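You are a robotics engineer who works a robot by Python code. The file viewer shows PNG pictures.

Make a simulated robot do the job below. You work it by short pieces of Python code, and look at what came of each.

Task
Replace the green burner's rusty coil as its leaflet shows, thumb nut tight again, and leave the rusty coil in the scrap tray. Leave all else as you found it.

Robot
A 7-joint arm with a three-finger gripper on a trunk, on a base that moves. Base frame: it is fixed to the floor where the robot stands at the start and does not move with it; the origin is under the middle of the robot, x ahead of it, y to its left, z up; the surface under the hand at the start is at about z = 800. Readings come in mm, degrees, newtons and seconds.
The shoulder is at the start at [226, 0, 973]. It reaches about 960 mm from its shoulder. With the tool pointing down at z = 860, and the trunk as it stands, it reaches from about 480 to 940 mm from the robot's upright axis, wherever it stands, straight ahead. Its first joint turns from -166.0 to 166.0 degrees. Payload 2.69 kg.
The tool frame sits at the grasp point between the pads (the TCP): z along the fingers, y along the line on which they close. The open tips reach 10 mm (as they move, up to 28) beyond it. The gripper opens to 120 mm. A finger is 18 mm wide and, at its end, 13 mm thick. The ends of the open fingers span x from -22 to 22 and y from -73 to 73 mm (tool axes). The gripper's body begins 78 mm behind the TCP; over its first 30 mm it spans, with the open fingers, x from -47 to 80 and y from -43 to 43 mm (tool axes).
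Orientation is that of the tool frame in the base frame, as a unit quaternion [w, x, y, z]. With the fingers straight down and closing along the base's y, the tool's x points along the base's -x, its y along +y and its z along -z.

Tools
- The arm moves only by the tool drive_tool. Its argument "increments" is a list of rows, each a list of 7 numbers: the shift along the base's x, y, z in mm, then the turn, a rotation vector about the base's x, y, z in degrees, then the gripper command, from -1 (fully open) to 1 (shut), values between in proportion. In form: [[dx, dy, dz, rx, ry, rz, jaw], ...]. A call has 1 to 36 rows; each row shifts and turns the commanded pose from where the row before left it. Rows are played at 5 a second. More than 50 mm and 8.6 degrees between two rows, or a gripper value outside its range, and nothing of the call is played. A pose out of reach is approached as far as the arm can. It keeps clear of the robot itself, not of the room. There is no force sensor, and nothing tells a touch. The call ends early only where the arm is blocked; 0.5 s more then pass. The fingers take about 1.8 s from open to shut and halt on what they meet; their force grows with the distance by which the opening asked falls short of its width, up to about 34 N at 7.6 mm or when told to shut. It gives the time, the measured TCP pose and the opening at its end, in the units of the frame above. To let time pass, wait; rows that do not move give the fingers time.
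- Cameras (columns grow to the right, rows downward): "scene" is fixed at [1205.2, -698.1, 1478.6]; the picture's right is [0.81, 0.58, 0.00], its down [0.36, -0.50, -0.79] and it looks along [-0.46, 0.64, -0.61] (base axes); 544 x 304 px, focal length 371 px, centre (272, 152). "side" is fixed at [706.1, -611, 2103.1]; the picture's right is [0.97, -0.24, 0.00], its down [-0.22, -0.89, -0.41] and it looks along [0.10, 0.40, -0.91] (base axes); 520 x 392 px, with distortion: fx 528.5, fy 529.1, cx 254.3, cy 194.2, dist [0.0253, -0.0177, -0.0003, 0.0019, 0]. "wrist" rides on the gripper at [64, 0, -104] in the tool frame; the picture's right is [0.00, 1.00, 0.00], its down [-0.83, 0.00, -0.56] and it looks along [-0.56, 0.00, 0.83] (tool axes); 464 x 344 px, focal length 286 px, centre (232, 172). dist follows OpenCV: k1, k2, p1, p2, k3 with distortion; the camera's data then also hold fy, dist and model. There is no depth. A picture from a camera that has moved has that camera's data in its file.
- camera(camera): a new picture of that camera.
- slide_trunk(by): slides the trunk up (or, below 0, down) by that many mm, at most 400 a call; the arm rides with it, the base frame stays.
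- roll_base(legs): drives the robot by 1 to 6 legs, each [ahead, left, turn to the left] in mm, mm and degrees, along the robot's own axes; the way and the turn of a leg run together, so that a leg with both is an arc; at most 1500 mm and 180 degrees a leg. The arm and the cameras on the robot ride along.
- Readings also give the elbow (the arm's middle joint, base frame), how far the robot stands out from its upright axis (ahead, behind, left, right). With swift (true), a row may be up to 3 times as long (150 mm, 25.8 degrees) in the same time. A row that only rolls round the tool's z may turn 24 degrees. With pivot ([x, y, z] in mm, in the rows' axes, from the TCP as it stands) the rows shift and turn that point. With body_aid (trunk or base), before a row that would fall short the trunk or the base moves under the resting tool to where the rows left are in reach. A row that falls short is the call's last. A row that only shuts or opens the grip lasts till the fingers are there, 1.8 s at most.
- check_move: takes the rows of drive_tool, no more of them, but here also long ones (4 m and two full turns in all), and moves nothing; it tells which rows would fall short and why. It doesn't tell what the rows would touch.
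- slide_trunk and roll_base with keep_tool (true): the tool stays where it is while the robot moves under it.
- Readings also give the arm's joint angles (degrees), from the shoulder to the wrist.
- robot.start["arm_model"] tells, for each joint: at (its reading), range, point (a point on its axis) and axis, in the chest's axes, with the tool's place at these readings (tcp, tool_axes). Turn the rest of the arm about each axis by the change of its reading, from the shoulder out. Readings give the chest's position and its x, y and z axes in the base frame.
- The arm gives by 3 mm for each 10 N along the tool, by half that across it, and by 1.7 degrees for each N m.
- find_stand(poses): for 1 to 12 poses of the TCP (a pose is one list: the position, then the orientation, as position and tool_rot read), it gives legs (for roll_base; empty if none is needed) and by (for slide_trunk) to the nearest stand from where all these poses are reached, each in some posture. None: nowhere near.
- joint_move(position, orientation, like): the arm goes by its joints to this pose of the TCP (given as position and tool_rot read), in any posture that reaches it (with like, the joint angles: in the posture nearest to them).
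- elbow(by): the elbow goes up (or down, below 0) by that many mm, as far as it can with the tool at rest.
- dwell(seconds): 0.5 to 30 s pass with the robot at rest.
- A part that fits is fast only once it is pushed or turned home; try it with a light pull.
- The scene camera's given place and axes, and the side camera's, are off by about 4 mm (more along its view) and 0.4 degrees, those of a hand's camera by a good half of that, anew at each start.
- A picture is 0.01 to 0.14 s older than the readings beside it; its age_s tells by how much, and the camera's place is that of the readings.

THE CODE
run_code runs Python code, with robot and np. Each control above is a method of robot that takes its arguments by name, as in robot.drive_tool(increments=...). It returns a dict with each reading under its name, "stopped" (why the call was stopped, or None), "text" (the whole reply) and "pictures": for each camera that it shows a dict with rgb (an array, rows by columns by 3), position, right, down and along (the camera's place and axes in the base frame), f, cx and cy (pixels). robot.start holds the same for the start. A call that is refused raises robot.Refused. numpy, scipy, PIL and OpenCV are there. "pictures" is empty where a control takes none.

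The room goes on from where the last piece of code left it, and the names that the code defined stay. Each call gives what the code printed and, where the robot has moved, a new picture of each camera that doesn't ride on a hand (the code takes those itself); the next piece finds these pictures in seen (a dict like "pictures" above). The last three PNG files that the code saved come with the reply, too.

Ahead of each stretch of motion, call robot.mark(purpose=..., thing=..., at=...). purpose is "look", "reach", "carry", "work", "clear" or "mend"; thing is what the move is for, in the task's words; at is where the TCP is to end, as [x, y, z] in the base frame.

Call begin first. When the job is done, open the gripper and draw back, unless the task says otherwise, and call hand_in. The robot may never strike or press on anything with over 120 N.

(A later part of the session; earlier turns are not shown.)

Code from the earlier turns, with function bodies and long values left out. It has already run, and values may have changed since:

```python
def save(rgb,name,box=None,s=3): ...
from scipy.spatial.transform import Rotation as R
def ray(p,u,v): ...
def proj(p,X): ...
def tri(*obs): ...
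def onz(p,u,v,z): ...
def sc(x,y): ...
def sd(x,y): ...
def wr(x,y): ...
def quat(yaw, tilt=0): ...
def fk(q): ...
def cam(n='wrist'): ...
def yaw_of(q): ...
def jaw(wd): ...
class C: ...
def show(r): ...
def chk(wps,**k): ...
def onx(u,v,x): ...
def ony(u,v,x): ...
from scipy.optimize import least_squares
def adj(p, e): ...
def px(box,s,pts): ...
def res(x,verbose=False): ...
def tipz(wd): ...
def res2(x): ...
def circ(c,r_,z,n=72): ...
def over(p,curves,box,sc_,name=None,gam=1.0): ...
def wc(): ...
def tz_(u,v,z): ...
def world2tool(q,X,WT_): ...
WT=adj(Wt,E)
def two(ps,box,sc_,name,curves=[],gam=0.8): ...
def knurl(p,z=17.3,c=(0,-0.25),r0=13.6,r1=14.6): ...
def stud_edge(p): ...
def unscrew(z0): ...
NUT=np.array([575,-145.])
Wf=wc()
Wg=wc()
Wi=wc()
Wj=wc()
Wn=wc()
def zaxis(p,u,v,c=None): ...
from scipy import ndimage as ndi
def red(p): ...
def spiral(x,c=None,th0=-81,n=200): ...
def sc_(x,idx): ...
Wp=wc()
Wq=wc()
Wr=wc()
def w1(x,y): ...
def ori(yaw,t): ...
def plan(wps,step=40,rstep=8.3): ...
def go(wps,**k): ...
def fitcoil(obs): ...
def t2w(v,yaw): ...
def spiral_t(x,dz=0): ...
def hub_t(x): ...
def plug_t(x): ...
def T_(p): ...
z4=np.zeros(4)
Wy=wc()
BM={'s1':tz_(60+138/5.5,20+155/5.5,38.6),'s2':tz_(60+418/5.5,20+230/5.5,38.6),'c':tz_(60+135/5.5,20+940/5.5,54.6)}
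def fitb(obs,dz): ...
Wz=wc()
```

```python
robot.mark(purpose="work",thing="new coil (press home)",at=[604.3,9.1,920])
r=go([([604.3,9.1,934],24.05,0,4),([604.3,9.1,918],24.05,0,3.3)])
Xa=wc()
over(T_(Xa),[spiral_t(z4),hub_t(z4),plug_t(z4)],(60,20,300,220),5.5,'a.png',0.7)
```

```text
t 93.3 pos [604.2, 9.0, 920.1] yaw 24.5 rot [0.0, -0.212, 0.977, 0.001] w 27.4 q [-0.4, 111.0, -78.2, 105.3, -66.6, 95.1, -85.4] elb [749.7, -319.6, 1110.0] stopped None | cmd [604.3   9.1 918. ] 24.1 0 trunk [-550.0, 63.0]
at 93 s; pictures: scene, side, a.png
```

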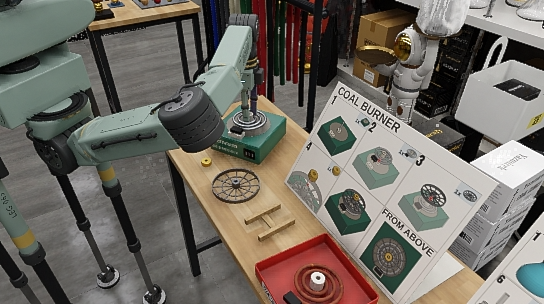

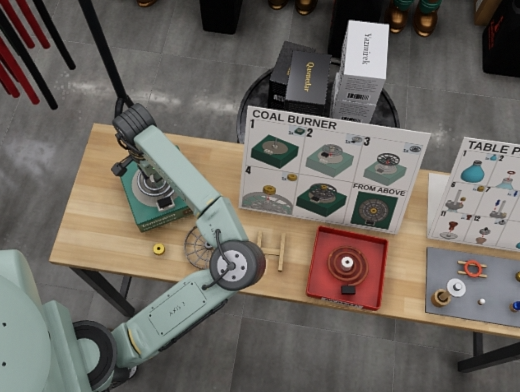

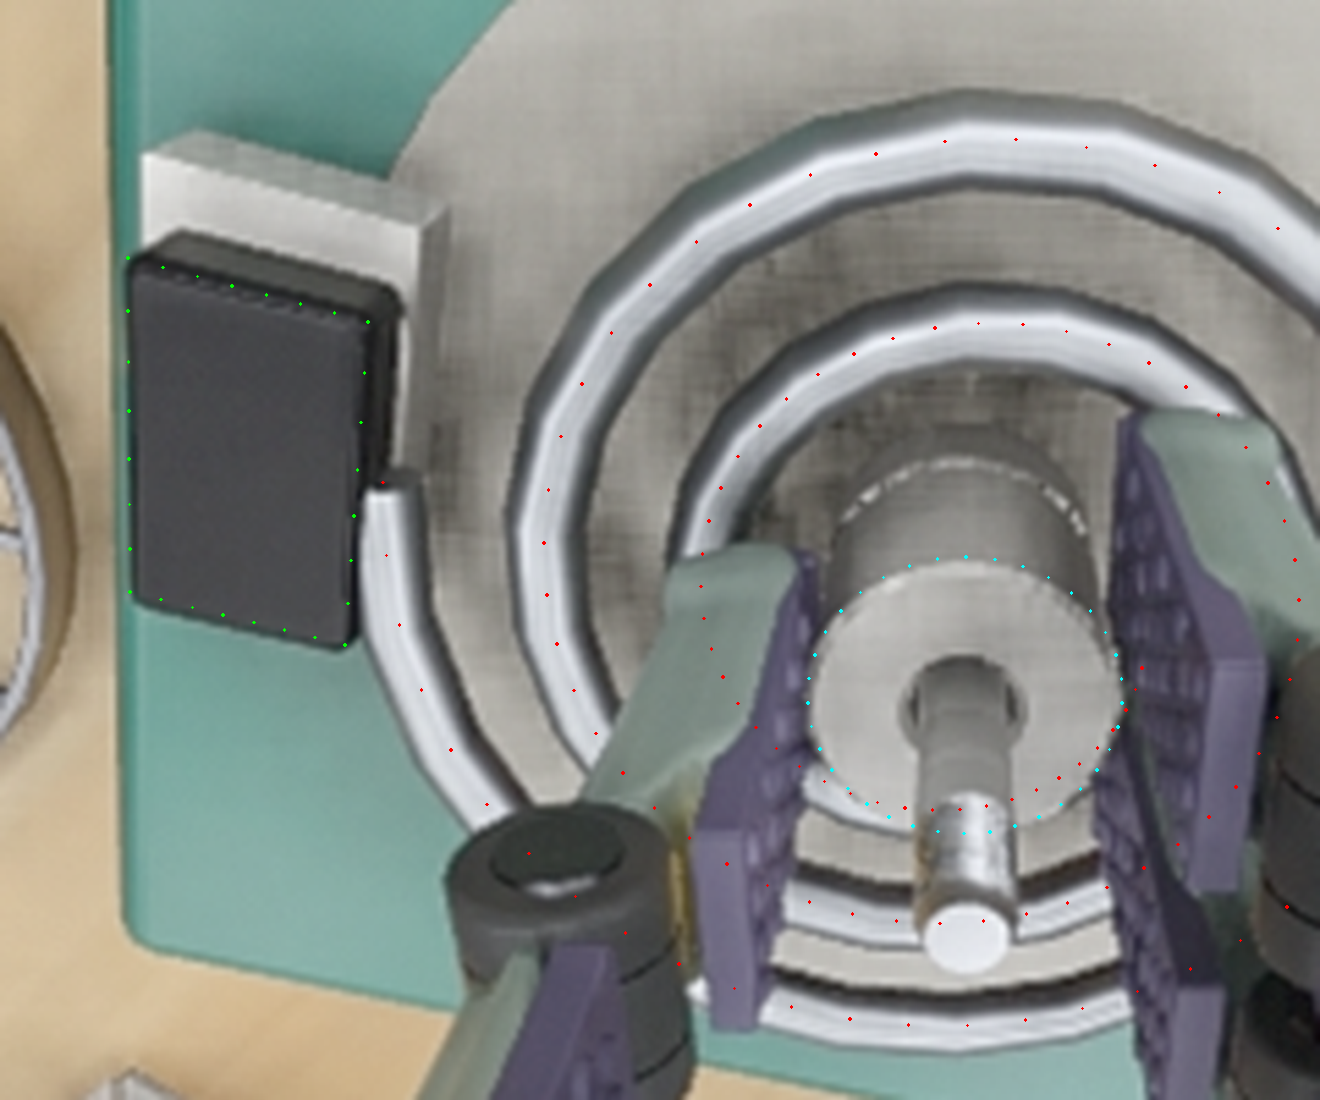

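```python
r=go([([604.3,9.1,913.5],None,0,2.3),(None,None,0)])
Xb=wc()
r=go([([604.3,9.1,922.0],None,0,3)])
Xc=wc()
def studtop(p,box=(222,178,250,202)):
    g=p['rgb'][box[1]:box[3],box[0]:box[2]].astype(float).mean(2); m=g>0.9*np.percentile(g,95)
    lab,n=ndi.label(m); i=np.argmax(ndi.sum(m,lab,range(1,n+1)))+1; c=ndi.center_of_mass(lab==i); return round(c[1]+box[0]+.5,2),round(c[0]+box[1]+.5,2)
print([studtop(p) for p in (Wp,Xa,Xb,Xc)])
two([Xb,Xc],(72,30,272,210),3.6,'a.png')
two([Wp,Xa,Xb,Xc],(205,90,265,205),6,'b.png')
```

```text
t 93.9 pos [604.1, 8.9, 920.0] yaw 24.4 rot [0.001, -0.211, 0.977, 0.002] w 27.4 q [-0.3, 110.9, -78.2, 105.5, -66.8, 94.9, -85.2] elb [749.7, -319.6, 1110.0] stopped None | cmd [604.3   9.1 913.5] 24.1 0 trunk [-550.0, 63.0]
t 94.7 pos [604.3, 9.0, 920.1] yaw 24.3 rot [-0.001, -0.211, 0.978, 0.001] w 27.4 q [-0.3, 110.9, -78.0, 105.3, -66.5, 95.1, -85.3] elb [750.9, -318.4, 1110.7] stopped None | cmd [604.3   9.1 922. ] 24.1 0 trunk [-550.0, 63.0]
[(np.float64(235.88), np.float64(190.21)), (np.float64(235.89), np.float64(191.0)), (np.float64(236.3), np.float64(191.27)), (np.float64(236.29), np.float64(190.87))]
at 95 s; pictures: scene, side, a.png, b.png
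```

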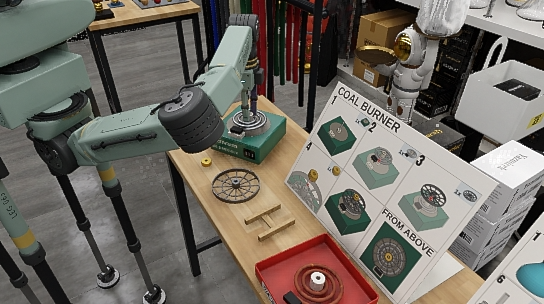

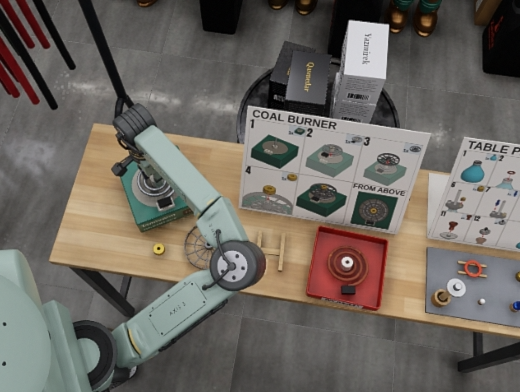

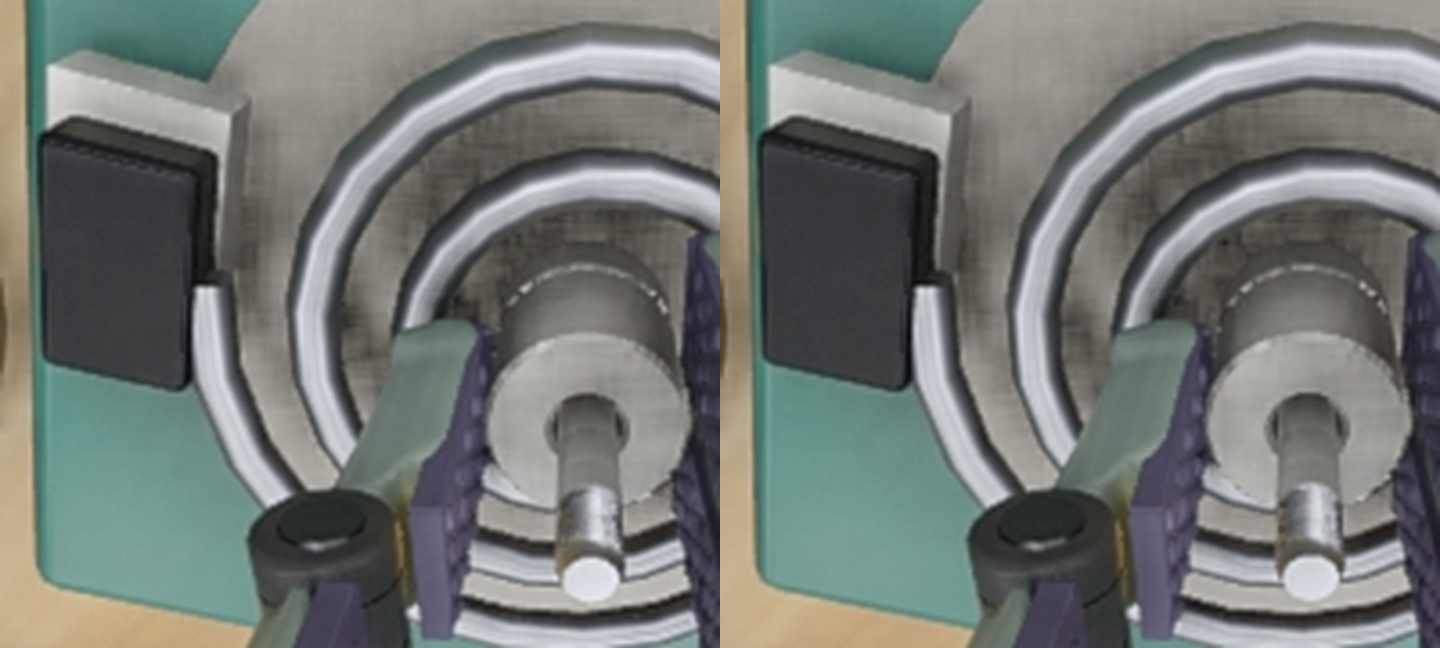

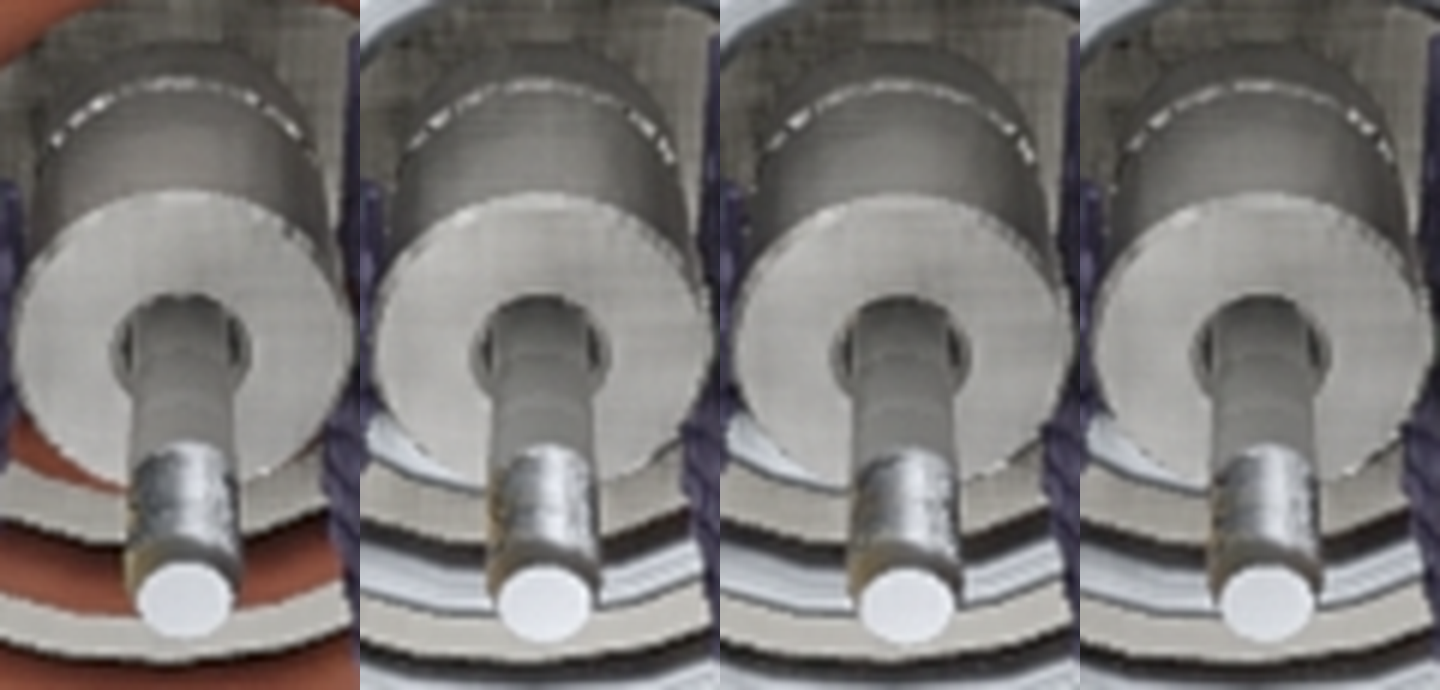

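```python
robot.mark(purpose="clear",thing="new coil",at=[604.3,9.1,985])
r=go([([604.3,9.1,920.3],None,0),(None,None,42)])
Xd=wc(); print(studtop(Xd))
r=go([([604.3,9.1,980],24,42,25)])
Xe=wc(); two([Wn,Xe],(110,15,320,170),3.4,'b.png')
robot.mark(purpose="reach",thing="grate",at=[700,-165,835])
r=go([([635,-45,985],38,40),([688,-140,925],62,38),([700,-165,862],69,38,35)])
Xf=wc(); GR=np.array([700.5,-165])
over(Xf,[circ(GR,37.4,805,36),circ(GR,10.5,823.5,24)],(112,0,352,220),5,'a.png')
```

```text
t 95.5 pos [604.3, 9.3, 920.3] yaw 24.0 rot [0.0, -0.208, 0.978, -0.001] w 41.8 q [-0.6, 111.1, -78.3, 105.0, -66.4, 95.3, -85.0] elb [750.4, -318.9, 1110.6] stopped None | cmd [604.3   9.1 920.3] 24.1 42 trunk [-550.0, 63.0]
(np.float64(235.31), np.float64(190.05))
t 96.7 pos [603.2, 9.2, 980.1] yaw 24.0 rot [0.0, -0.208, 0.978, -0.001] w 41.8 q [-1.5, 114.9, -73.8, 99.4, -62.2, 100.6, -86.8] elb [739.0, -311.7, 1138.5] stopped None | cmd [604.3   9.1 980. ] 24 42 trunk [-550.0, 63.0]
t 99.0 pos [696.8, -164.9, 862.5] yaw 68.8 rot [0.0, -0.565, 0.825, -0.001] w 37.6 q [32.2, 99.9, -73.4, 126.3, -72.2, 97.2, -142.1] elb [767.7, -515.8, 1042.9] stopped None | cmd [ 700. -165.  862.] 69 38 trunk [-550.0, 63.0]
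at 99 s; pictures: scene, side, b.png, a.png
```

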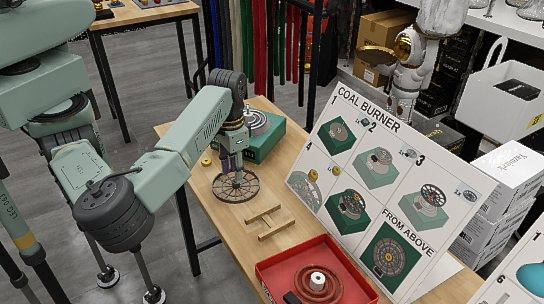

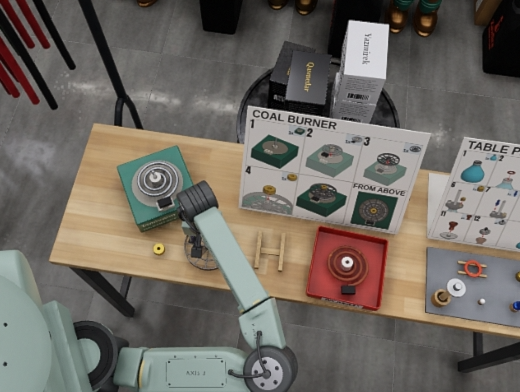

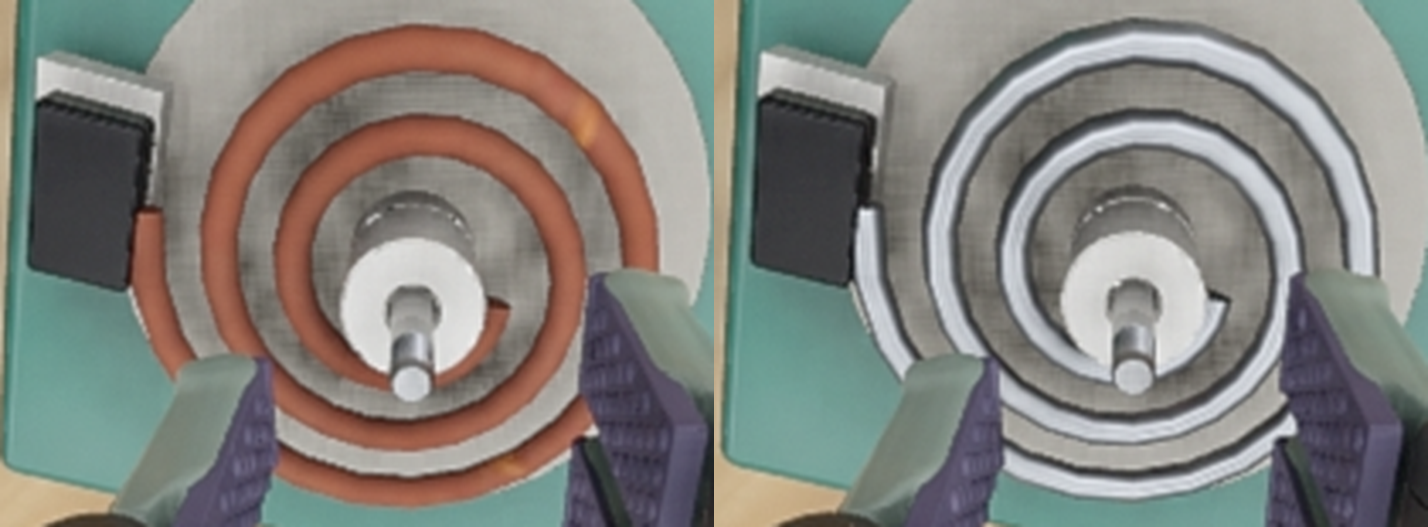

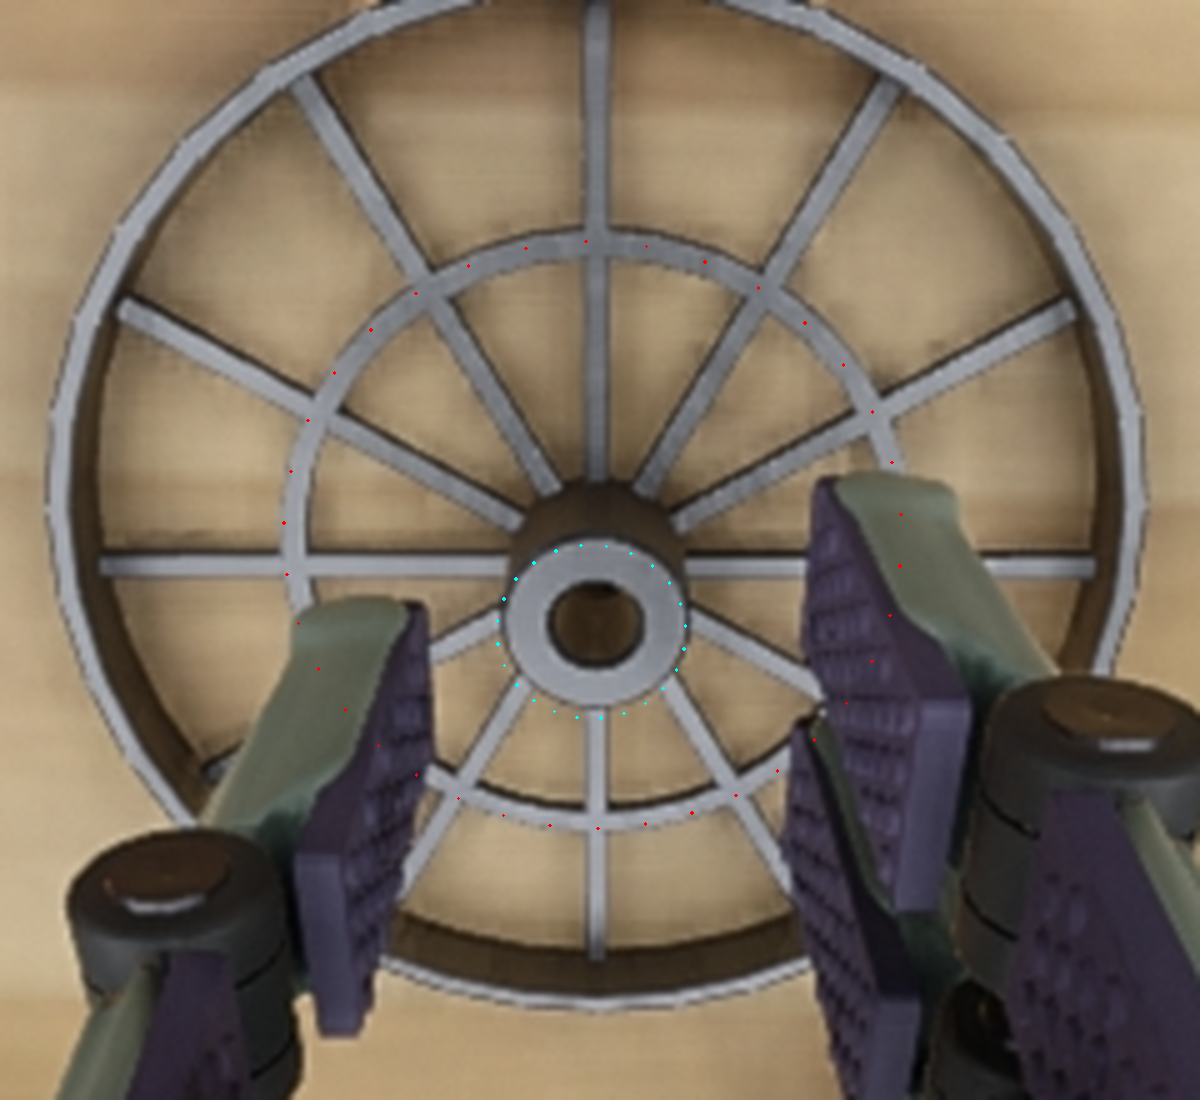

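```python
r=go([([700.8,-165.2,845],69,36,17),([700.8,-165.2,834.3],69,36,6)])
Xg=wc()
r=go([(None,None,0)])
Xh=wc()
two([Wj,Xg,Xh],(185,90,285,190),4.8,'a.png')
```

```text
t 100.2 pos [700.3, -166.8, 835.6] yaw 69.1 rot [0.0, -0.567, 0.824, 0.0] w 35.6 q [32.7, 97.8, -76.9, 127.7, -75.8, 95.4, -142.4] elb [768.3, -518.3, 1027.5] stopped None | cmd [ 700.8 -165.2  834.3] 69 36 trunk [-550.0, 63.0]
t 101.2 pos [700.3, -166.8, 835.6] yaw 69.2 rot [0.0, -0.568, 0.823, 0.0] w 21.6 q [32.7, 97.8, -76.9, 127.7, -75.8, 95.4, -142.4] elb [768.3, -518.3, 1027.5] stopped None | cmd [ 700.8 -165.2  834.3] 69 0 trunk [-550.0, 63.0]
at 101 s; pictures: scene, side, a.png
```

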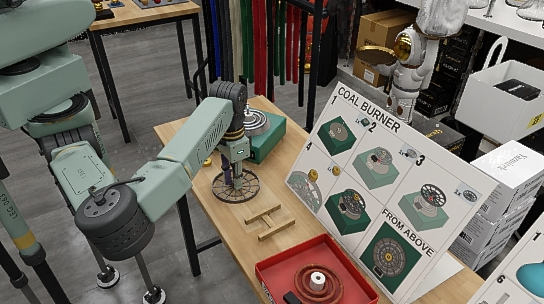

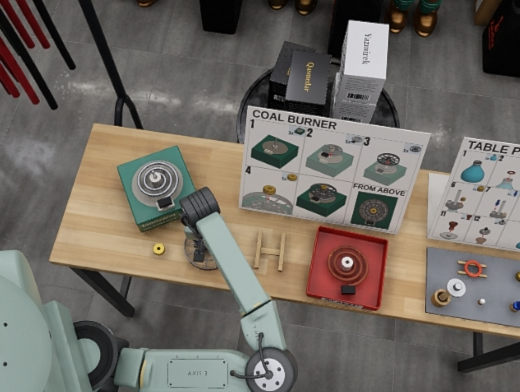

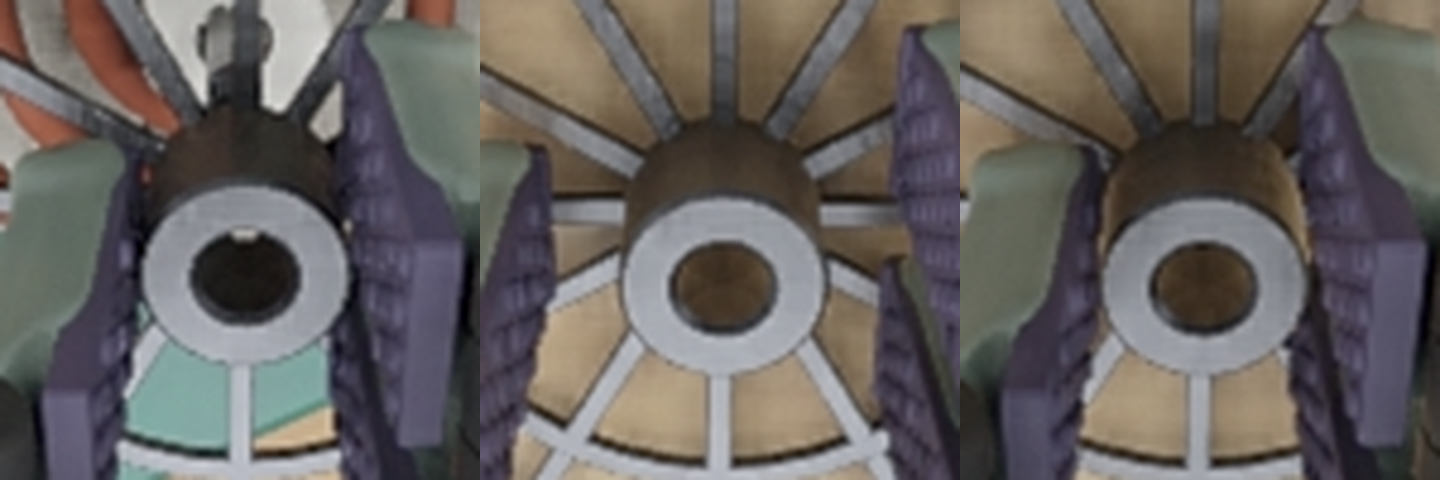

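```python
robot.mark(purpose="carry",thing="grate",at=[604,8.5,940])
r=go([([700.8,-165.2,850],69,0,8),([700,-165,915],69,0,33),([682,-132,975],69,0),([630,-38,995],69,0),([604,8.2,990],69,0,28)])
Xi=wc()
save((255*(Xi['rgb']/255.)**0.8),'a.png',(130,20,340,200),6)
save((255*(Wj['rgb']/255.)**0.8),'b.png',(130,20,340,200),6)
```

```text
t 103.9 pos [605.4, 7.4, 990.6] yaw 69.1 rot [0.0, -0.567, 0.824, -0.001] w 21.6 q [-1.0, 115.9, -73.0, 98.9, -61.3, 101.2, -132.2] elb [736.9, -318.1, 1140.1] stopped None | cmd [604.    8.2 990. ] 69 0 trunk [-550.0, 63.0]
at 104 s; pictures: scene, side, a.png, b.png
```

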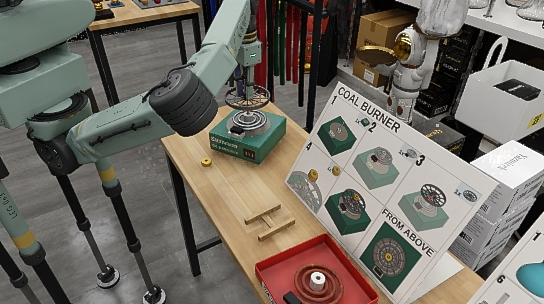

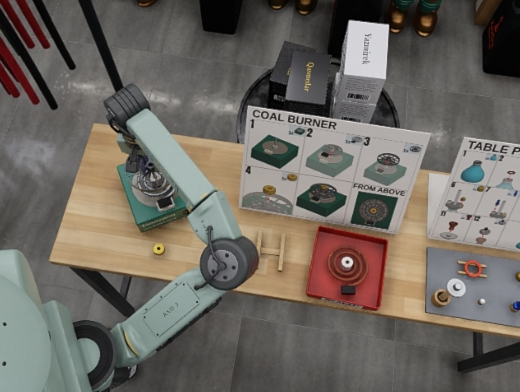

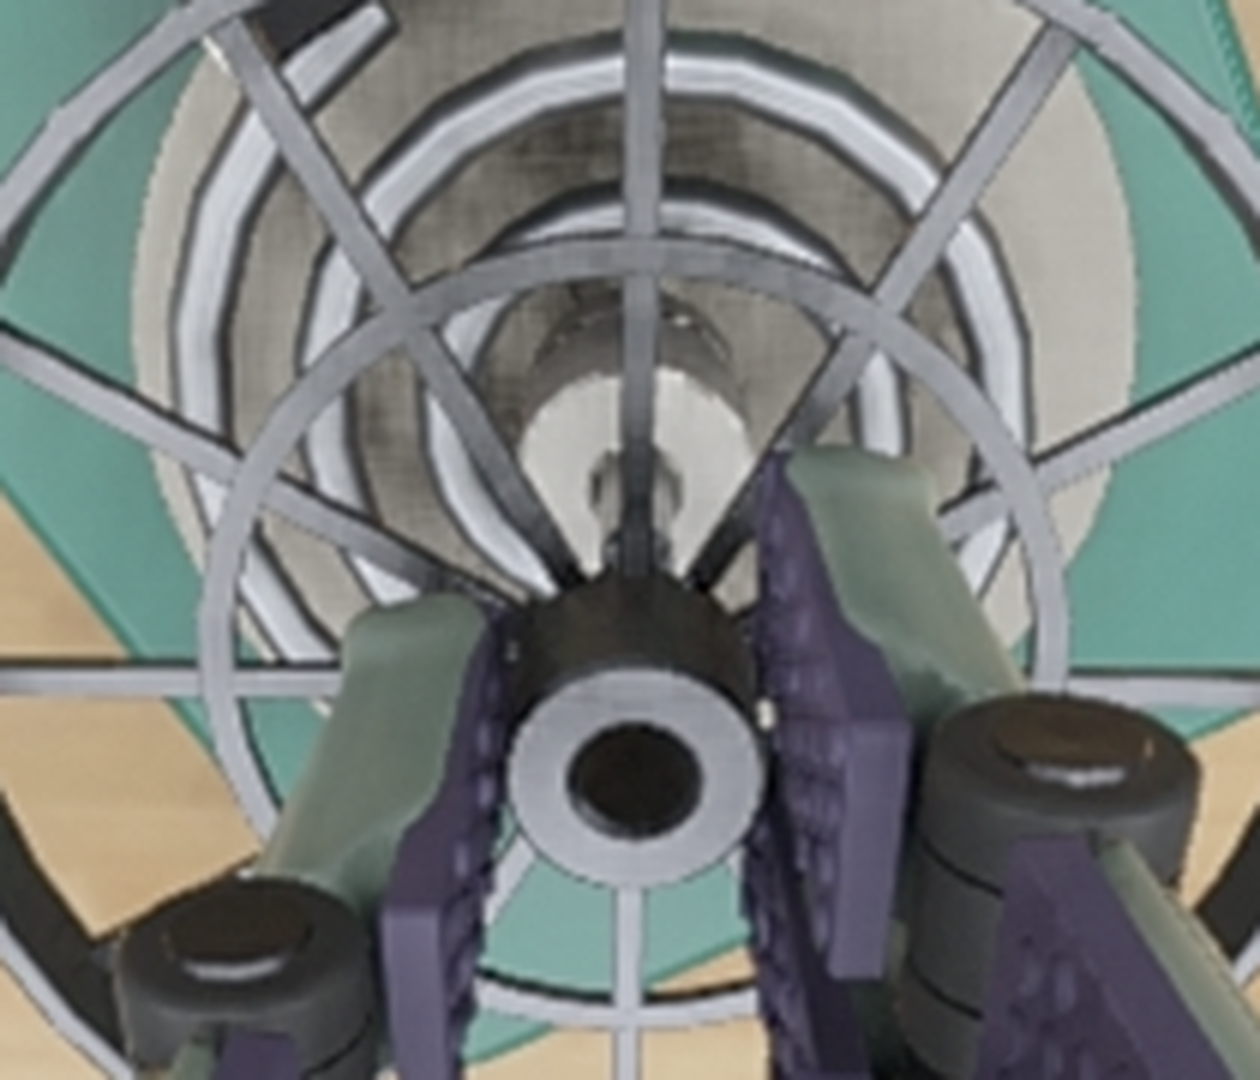

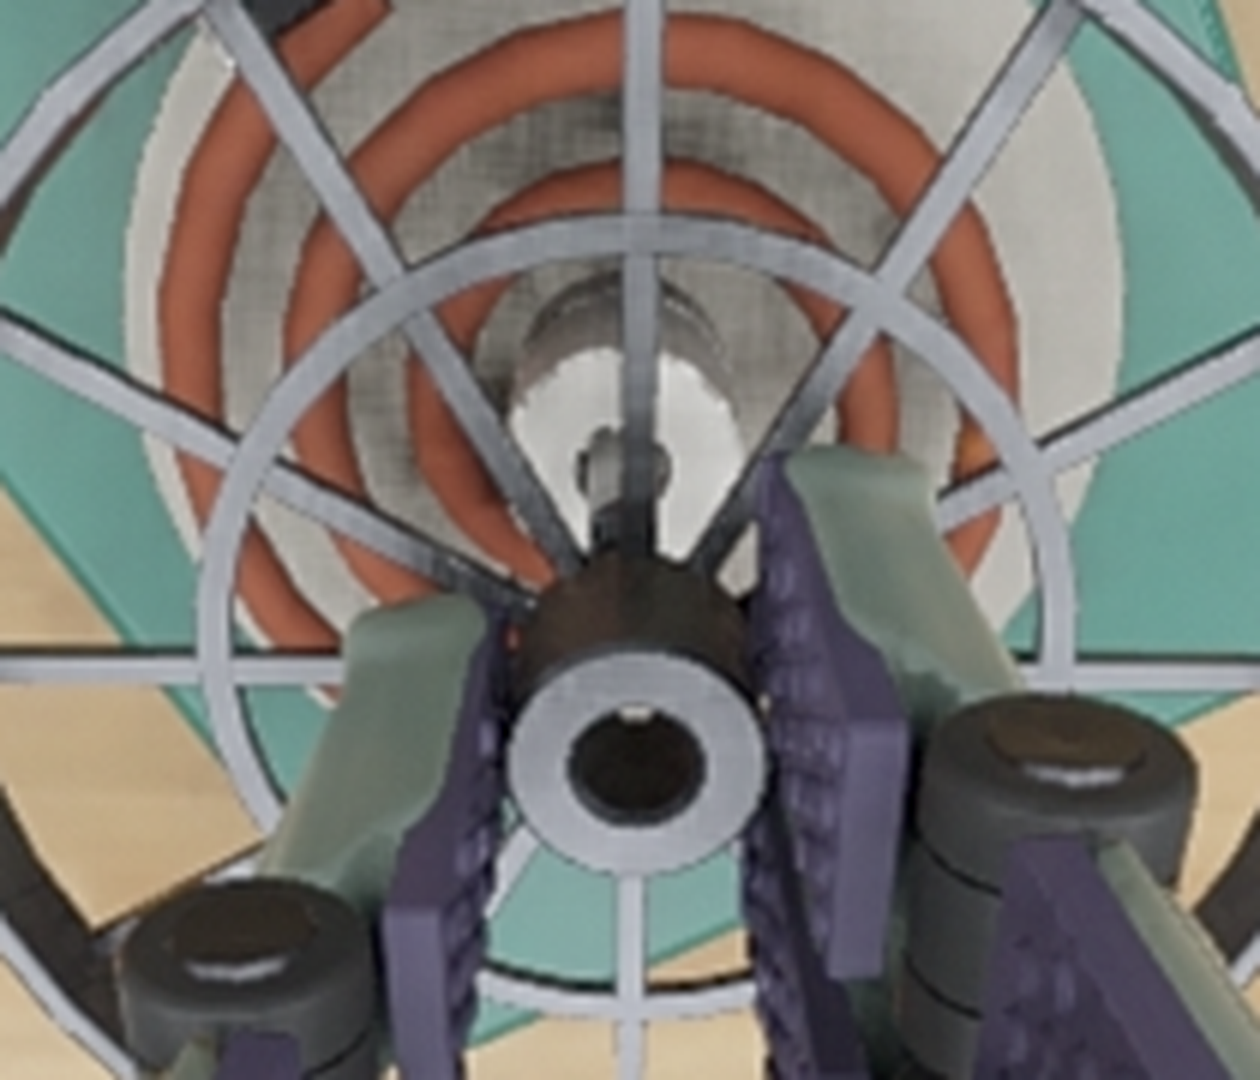

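```python
def ring(obs):
    def f(x): return np.concatenate([proj(WT,[x[0]+37.4*np.cos(np.radians(x[3]+30*k)),x[1]+37.4*np.sin(np.radians(x[3]+30*k)),x[2]])[0]-uv for k,uv in obs.items()])
    o=least_squares(f,[0,0,32,0]); print('ring',o.x,abs(o.fun).max()); return o.x
gi=ring(px((130,20),6,{0:(643,256),-1:(416,316),1:(874,320),-2:(247,480),2:(1030,489),-3:(219,682),6:(628,1016)}))
gj=ring(px((130,20),6,{0:(643,233),-1:(413,294),1:(878,296),-2:(243,459),2:(1035,467),-3:(215,668),6:(629,1004)}))
print('hub top',tz_(130+636/6,20+780/6,gi[2]-19),tz_(130+637/6,20+766/6,gj[2]-19))
print('stud',tz_(130+635/6,20+487/6,87.6),'before',tz_(130+623/6,20+466/6,89.4))
```

```text
ring [-1.73  0.63 34.15  0.62] 1.364889154790859
ring [ 0.22  0.68 33.48  0.48] 1.3325565843728953
hub top [-0.61  0.48 15.15] [ 1.05  0.54 14.48]
stud [-2.58  1.11 87.6 ] before [-0.71 -0.29 89.4 ]
at 104 s; pictures: none, as the robot has not moved
```

```python
r=go([([603.8,9.0,982],69,0,8),([603.8,9.0,968],69,0,4.7),([603.8,9.0,946],69,0,11),([603.8,9.0,938.5],69,0,3.8)])
Xj=wc()
two([Wi,Xj],(152,40,312,200),4.5,'a.png')
```

```text
t 105.9 pos [603.8, 8.0, 942.1] yaw 69.1 rot [0.001, -0.567, 0.824, 0.0] w 21.6 q [-0.3, 113.1, -76.8, 103.8, -64.4, 96.4, -130.7] elb [744.9, -320.1, 1123.2] stopped None | cmd [603.8   9.  938.5] 69 0 trunk [-550.0, 63.0]
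at 106 s; pictures: scene, side, a.png
```

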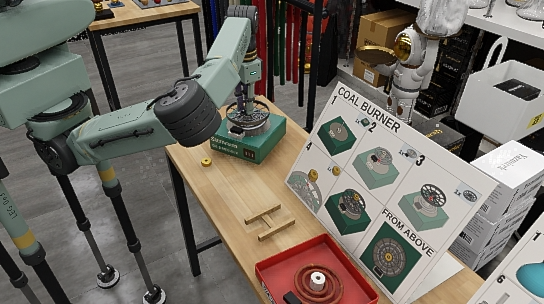

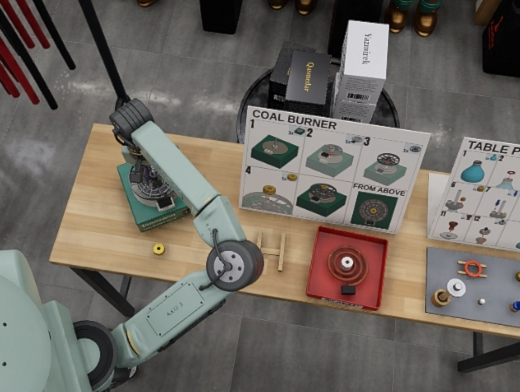

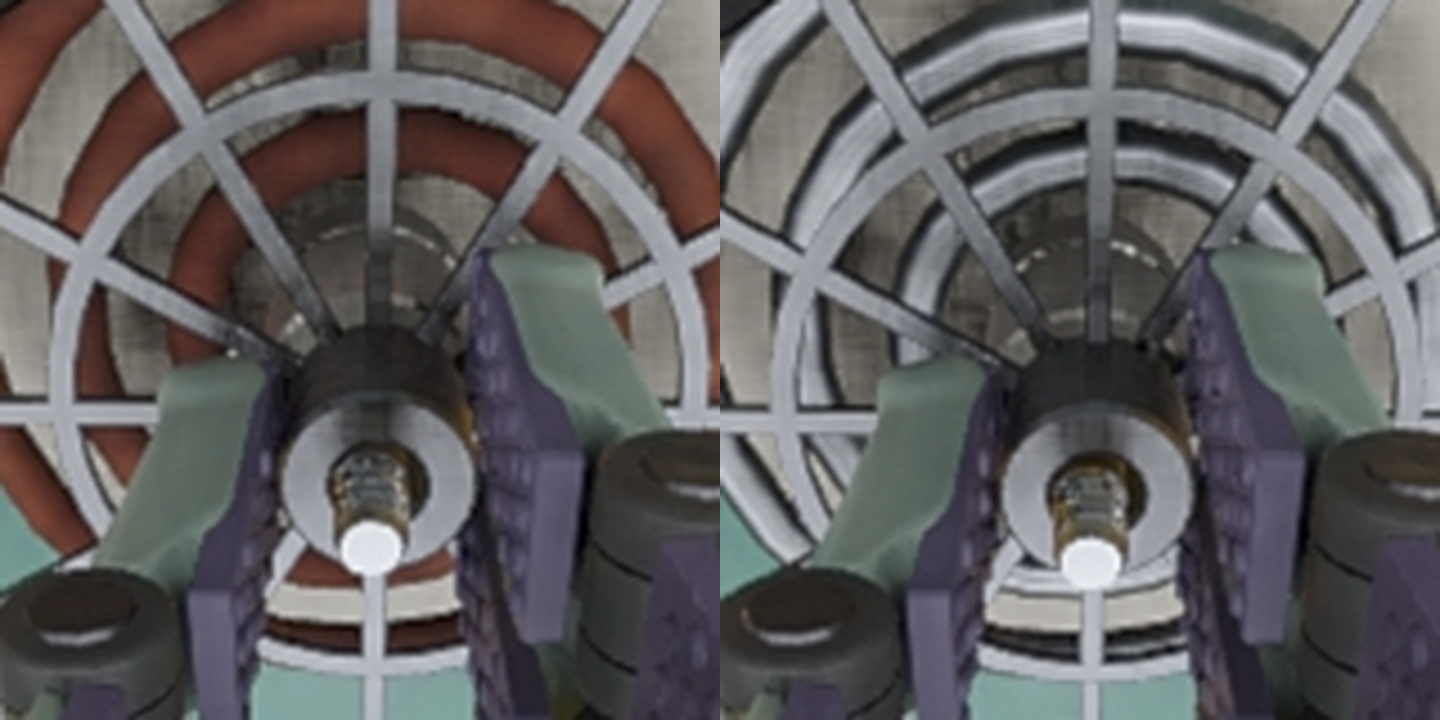

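```python
robot.mark(purpose="clear",thing="grate",at=[604.4,8.8,985])
r=go([([604.5,8.7,941.5],69,0),(None,None,36)])
r=go([([604.5,8.7,982],69,40,21)])
Xk=wc(); two([Wg,Xk],(132,20,332,200),3.6,'b.png')
robot.mark(purpose="reach",thing="thumb nut",at=[575,-145,830])
r=go([([594,-50,985],82,44),([579,-128,935],98,44),([575,-145,858],102,44,30)])
Xl=wc(); over(Xl,[circ(NUT,14.5,813,36)],(132,40,332,220),6,'a.png')
```

```text
t 106.8 pos [603.7, 8.1, 942.1] yaw 69.1 rot [0.0, -0.567, 0.824, -0.001] w 35.7 q [-0.3, 113.1, -76.8, 103.8, -64.4, 96.4, -130.7] elb [744.9, -320.1, 1123.2] stopped None | cmd [604.5   8.7 941.5] 69 36 trunk [-550.0, 63.0]
t 107.8 pos [603.5, 7.6, 981.9] yaw 69.1 rot [0.0, -0.567, 0.824, -0.001] w 39.8 q [-1.0, 115.7, -73.7, 99.7, -61.6, 100.2, -132.0] elb [734.4, -317.9, 1139.0] stopped None | cmd [604.5   8.7 982. ] 69 40 trunk [-550.0, 63.0]
t 109.9 pos [575.4, -146.7, 859.5] yaw 102.2 rot [-0.001, 0.778, -0.628, 0.001] w 44.6 q [19.2, 99.4, -70.1, 137.1, -69.1, 96.4, -151.3] elb [781.0, -437.0, 1041.7] stopped None | cmd [ 575. -145.  858.] 102 44 trunk [-550.0, 63.0]
at 110 s; pictures: scene, side, b.png, a.png
```

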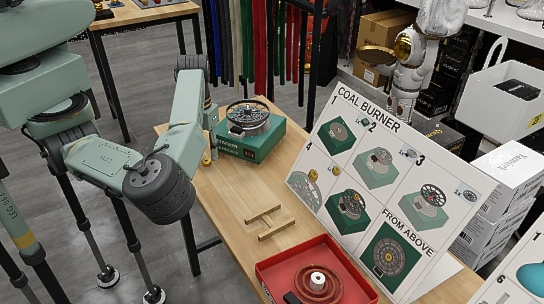

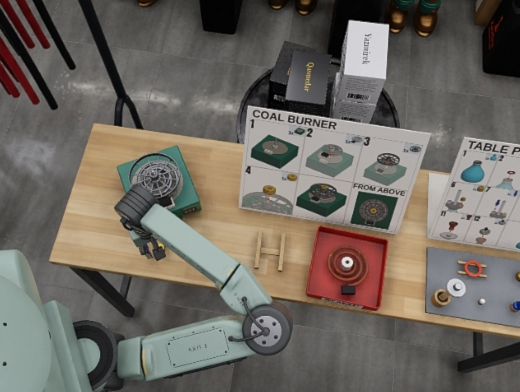

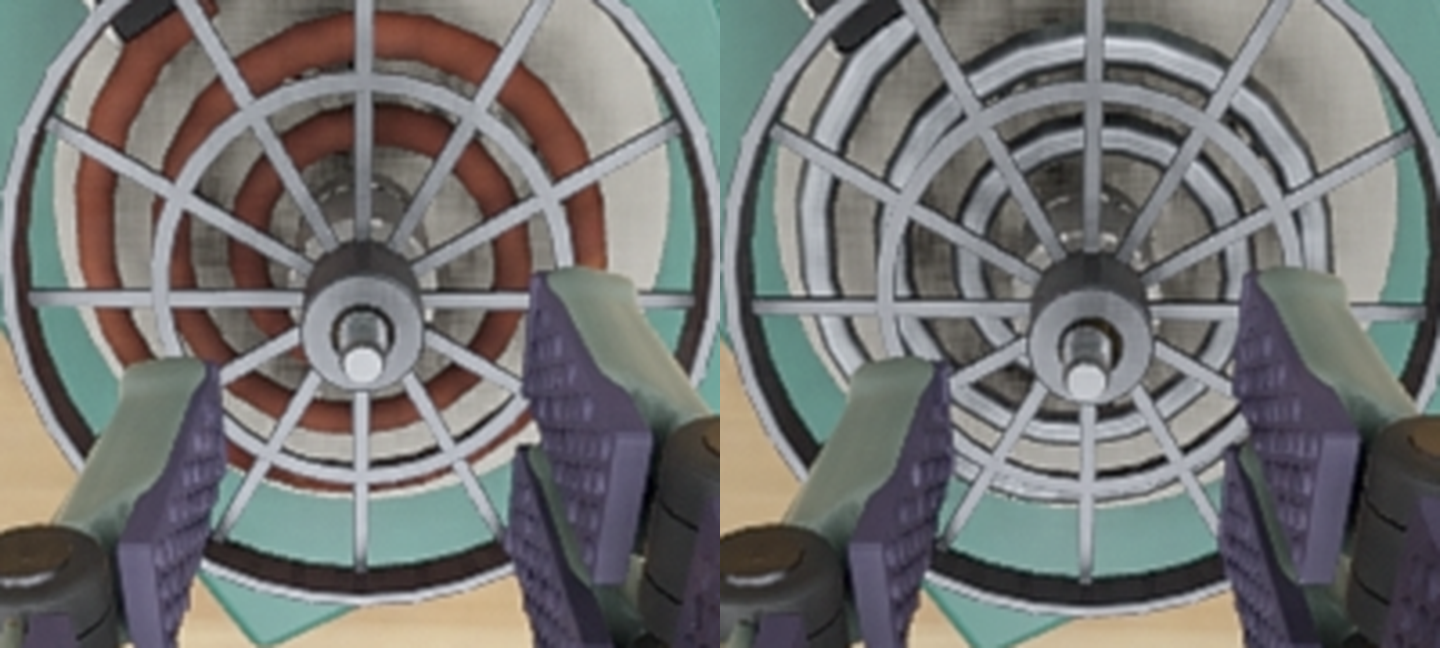

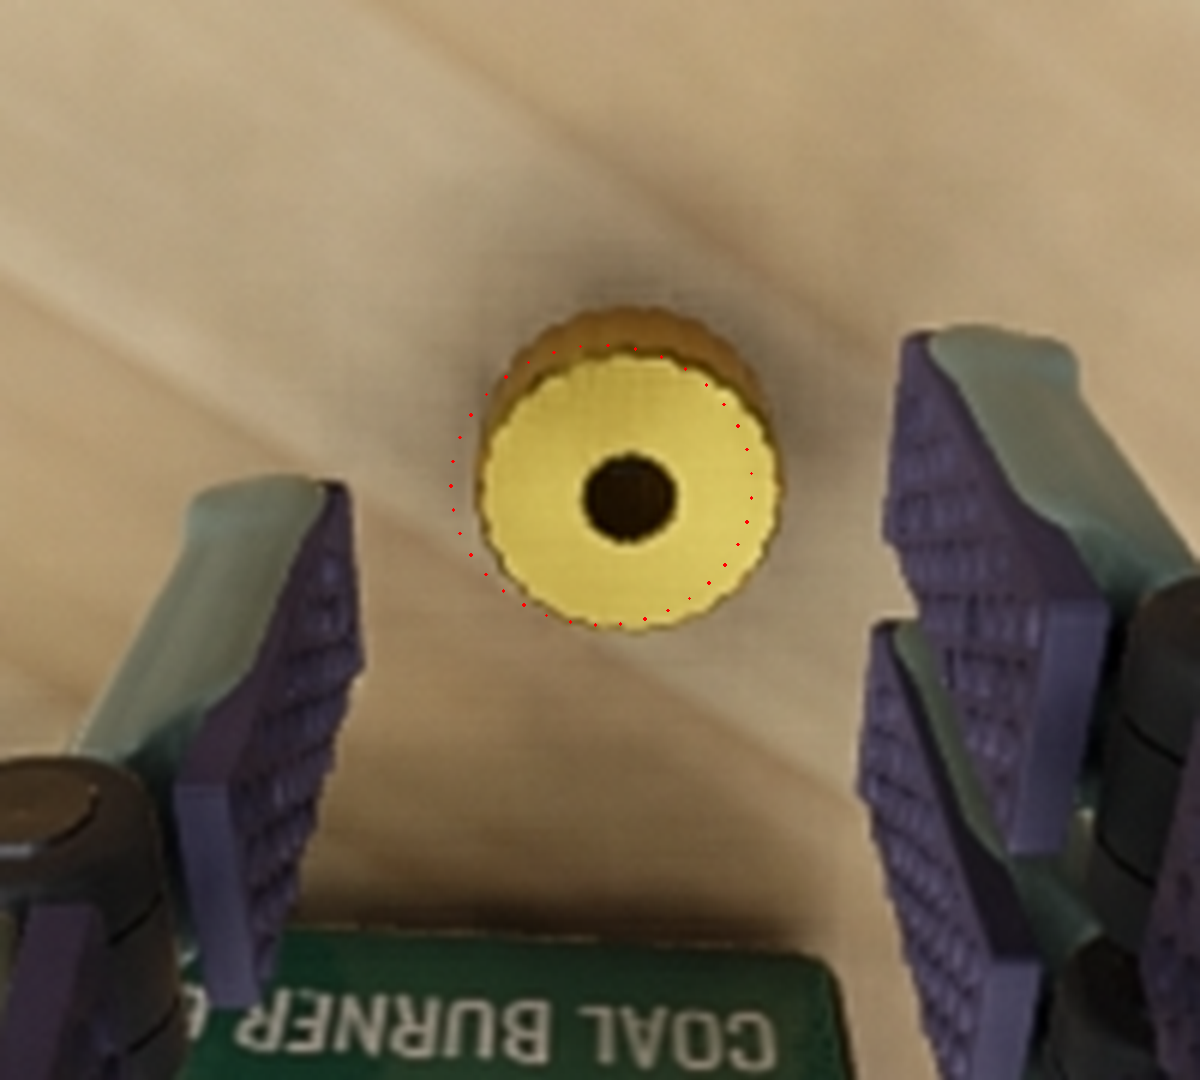

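```python
n=tz_(132+630/6,40+498/6,859.2-813.5); print(n)
d=t2w([n[0],n[1],0],102); print(d)
tgt=C.p[:2]+0.7*d[:2]
r=go([([*tgt,838],102,44,20),([*tgt,829.8],102,42,4.2)])
Xm=wc(); print(tz_(132+630/6,40+498/6,45.7))
two([Wf,Xm],(172,80,292,200),6,'a.png')
```

```text
[-0.23  1.35 45.7 ]
[-1.37 -0.06  0.  ]
t 111.1 pos [574.0, -146.3, 828.8] yaw 102.1 rot [-0.001, 0.778, -0.629, 0.001] w 41.9 q [19.2, 97.6, -74.7, 138.9, -73.6, 94.4, -150.6] elb [786.6, -438.8, 1027.5] stopped None | cmd [ 574.  -145.   829.8] 102 42 trunk [-550.0, 63.0]
[-0.23  1.35 45.7 ]
at 111 s; pictures: scene, side, a.png
```

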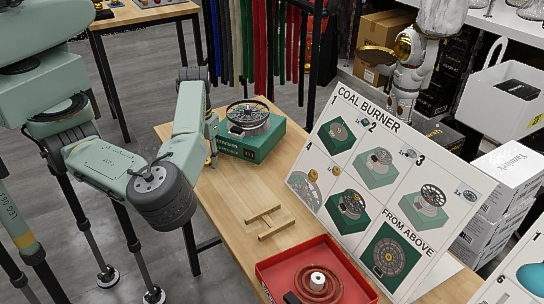

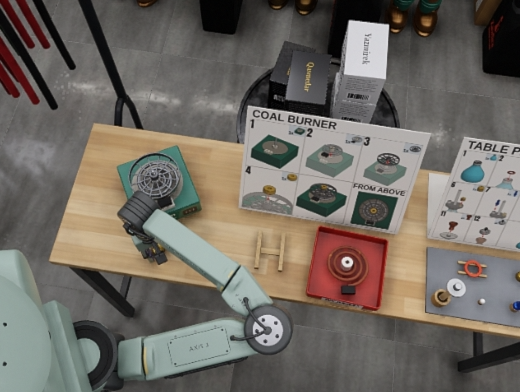

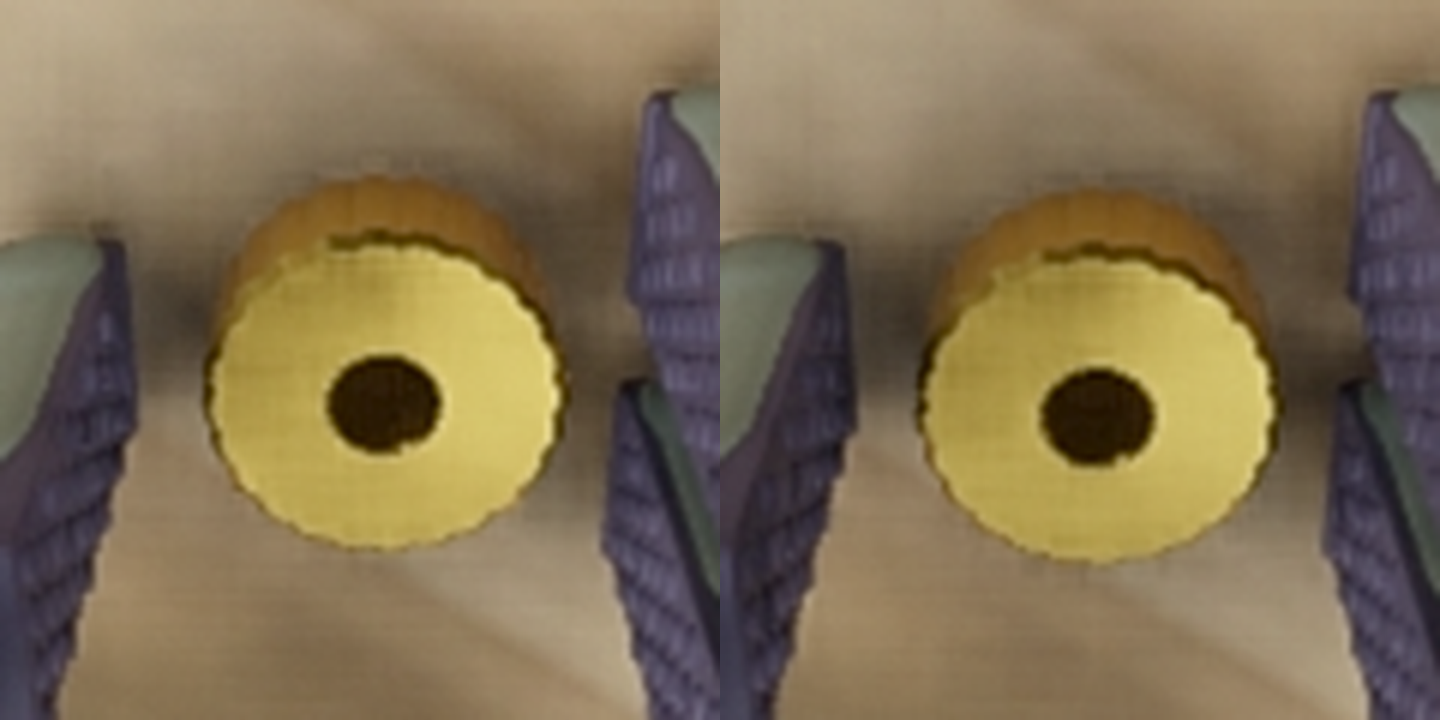

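```python
print(tz_(172+378/6,80+417/6,16.2))
r=go([(C.p+[0,1.2,0],None,36),(None,None,0)])
Xn=wc()
robot.mark(purpose="carry",thing="thumb nut",at=[604.3,9.2,963])
r=go([([574,-144,845],102,0,8),([576,-140,915],102,0,36),([585,-100,972],102,0),([600,-15,990],102,0),([604.3,9.2,980],102,0,14)])
Xo=wc()
two([Xn,Xo],(182,70,290,190),6.6,'a.png')
```

```text
[-0.92  0.01 16.2 ]
t 112.2 pos [574.5, -143.8, 828.9] yaw 102.1 rot [-0.001, 0.778, -0.629, 0.001] w 28.9 q [19.0, 97.6, -74.8, 138.7, -73.7, 94.4, -150.6] elb [784.8, -433.9, 1030.4] stopped None | cmd [ 574.  -143.8  829.8] 102 0 trunk [-550.0, 63.0]
t 114.9 pos [605.0, 8.1, 979.0] yaw 102.1 rot [0.0, 0.778, -0.629, 0.002] w 28.9 q [-3.0, 110.1, -70.0, 99.7, -66.1, 105.2, -162.4] elb [746.0, -304.5, 1107.2] stopped None | cmd [604.3   9.2 980. ] 102 0 trunk [-550.0, 63.0]
at 115 s; pictures: scene, side, a.png
```

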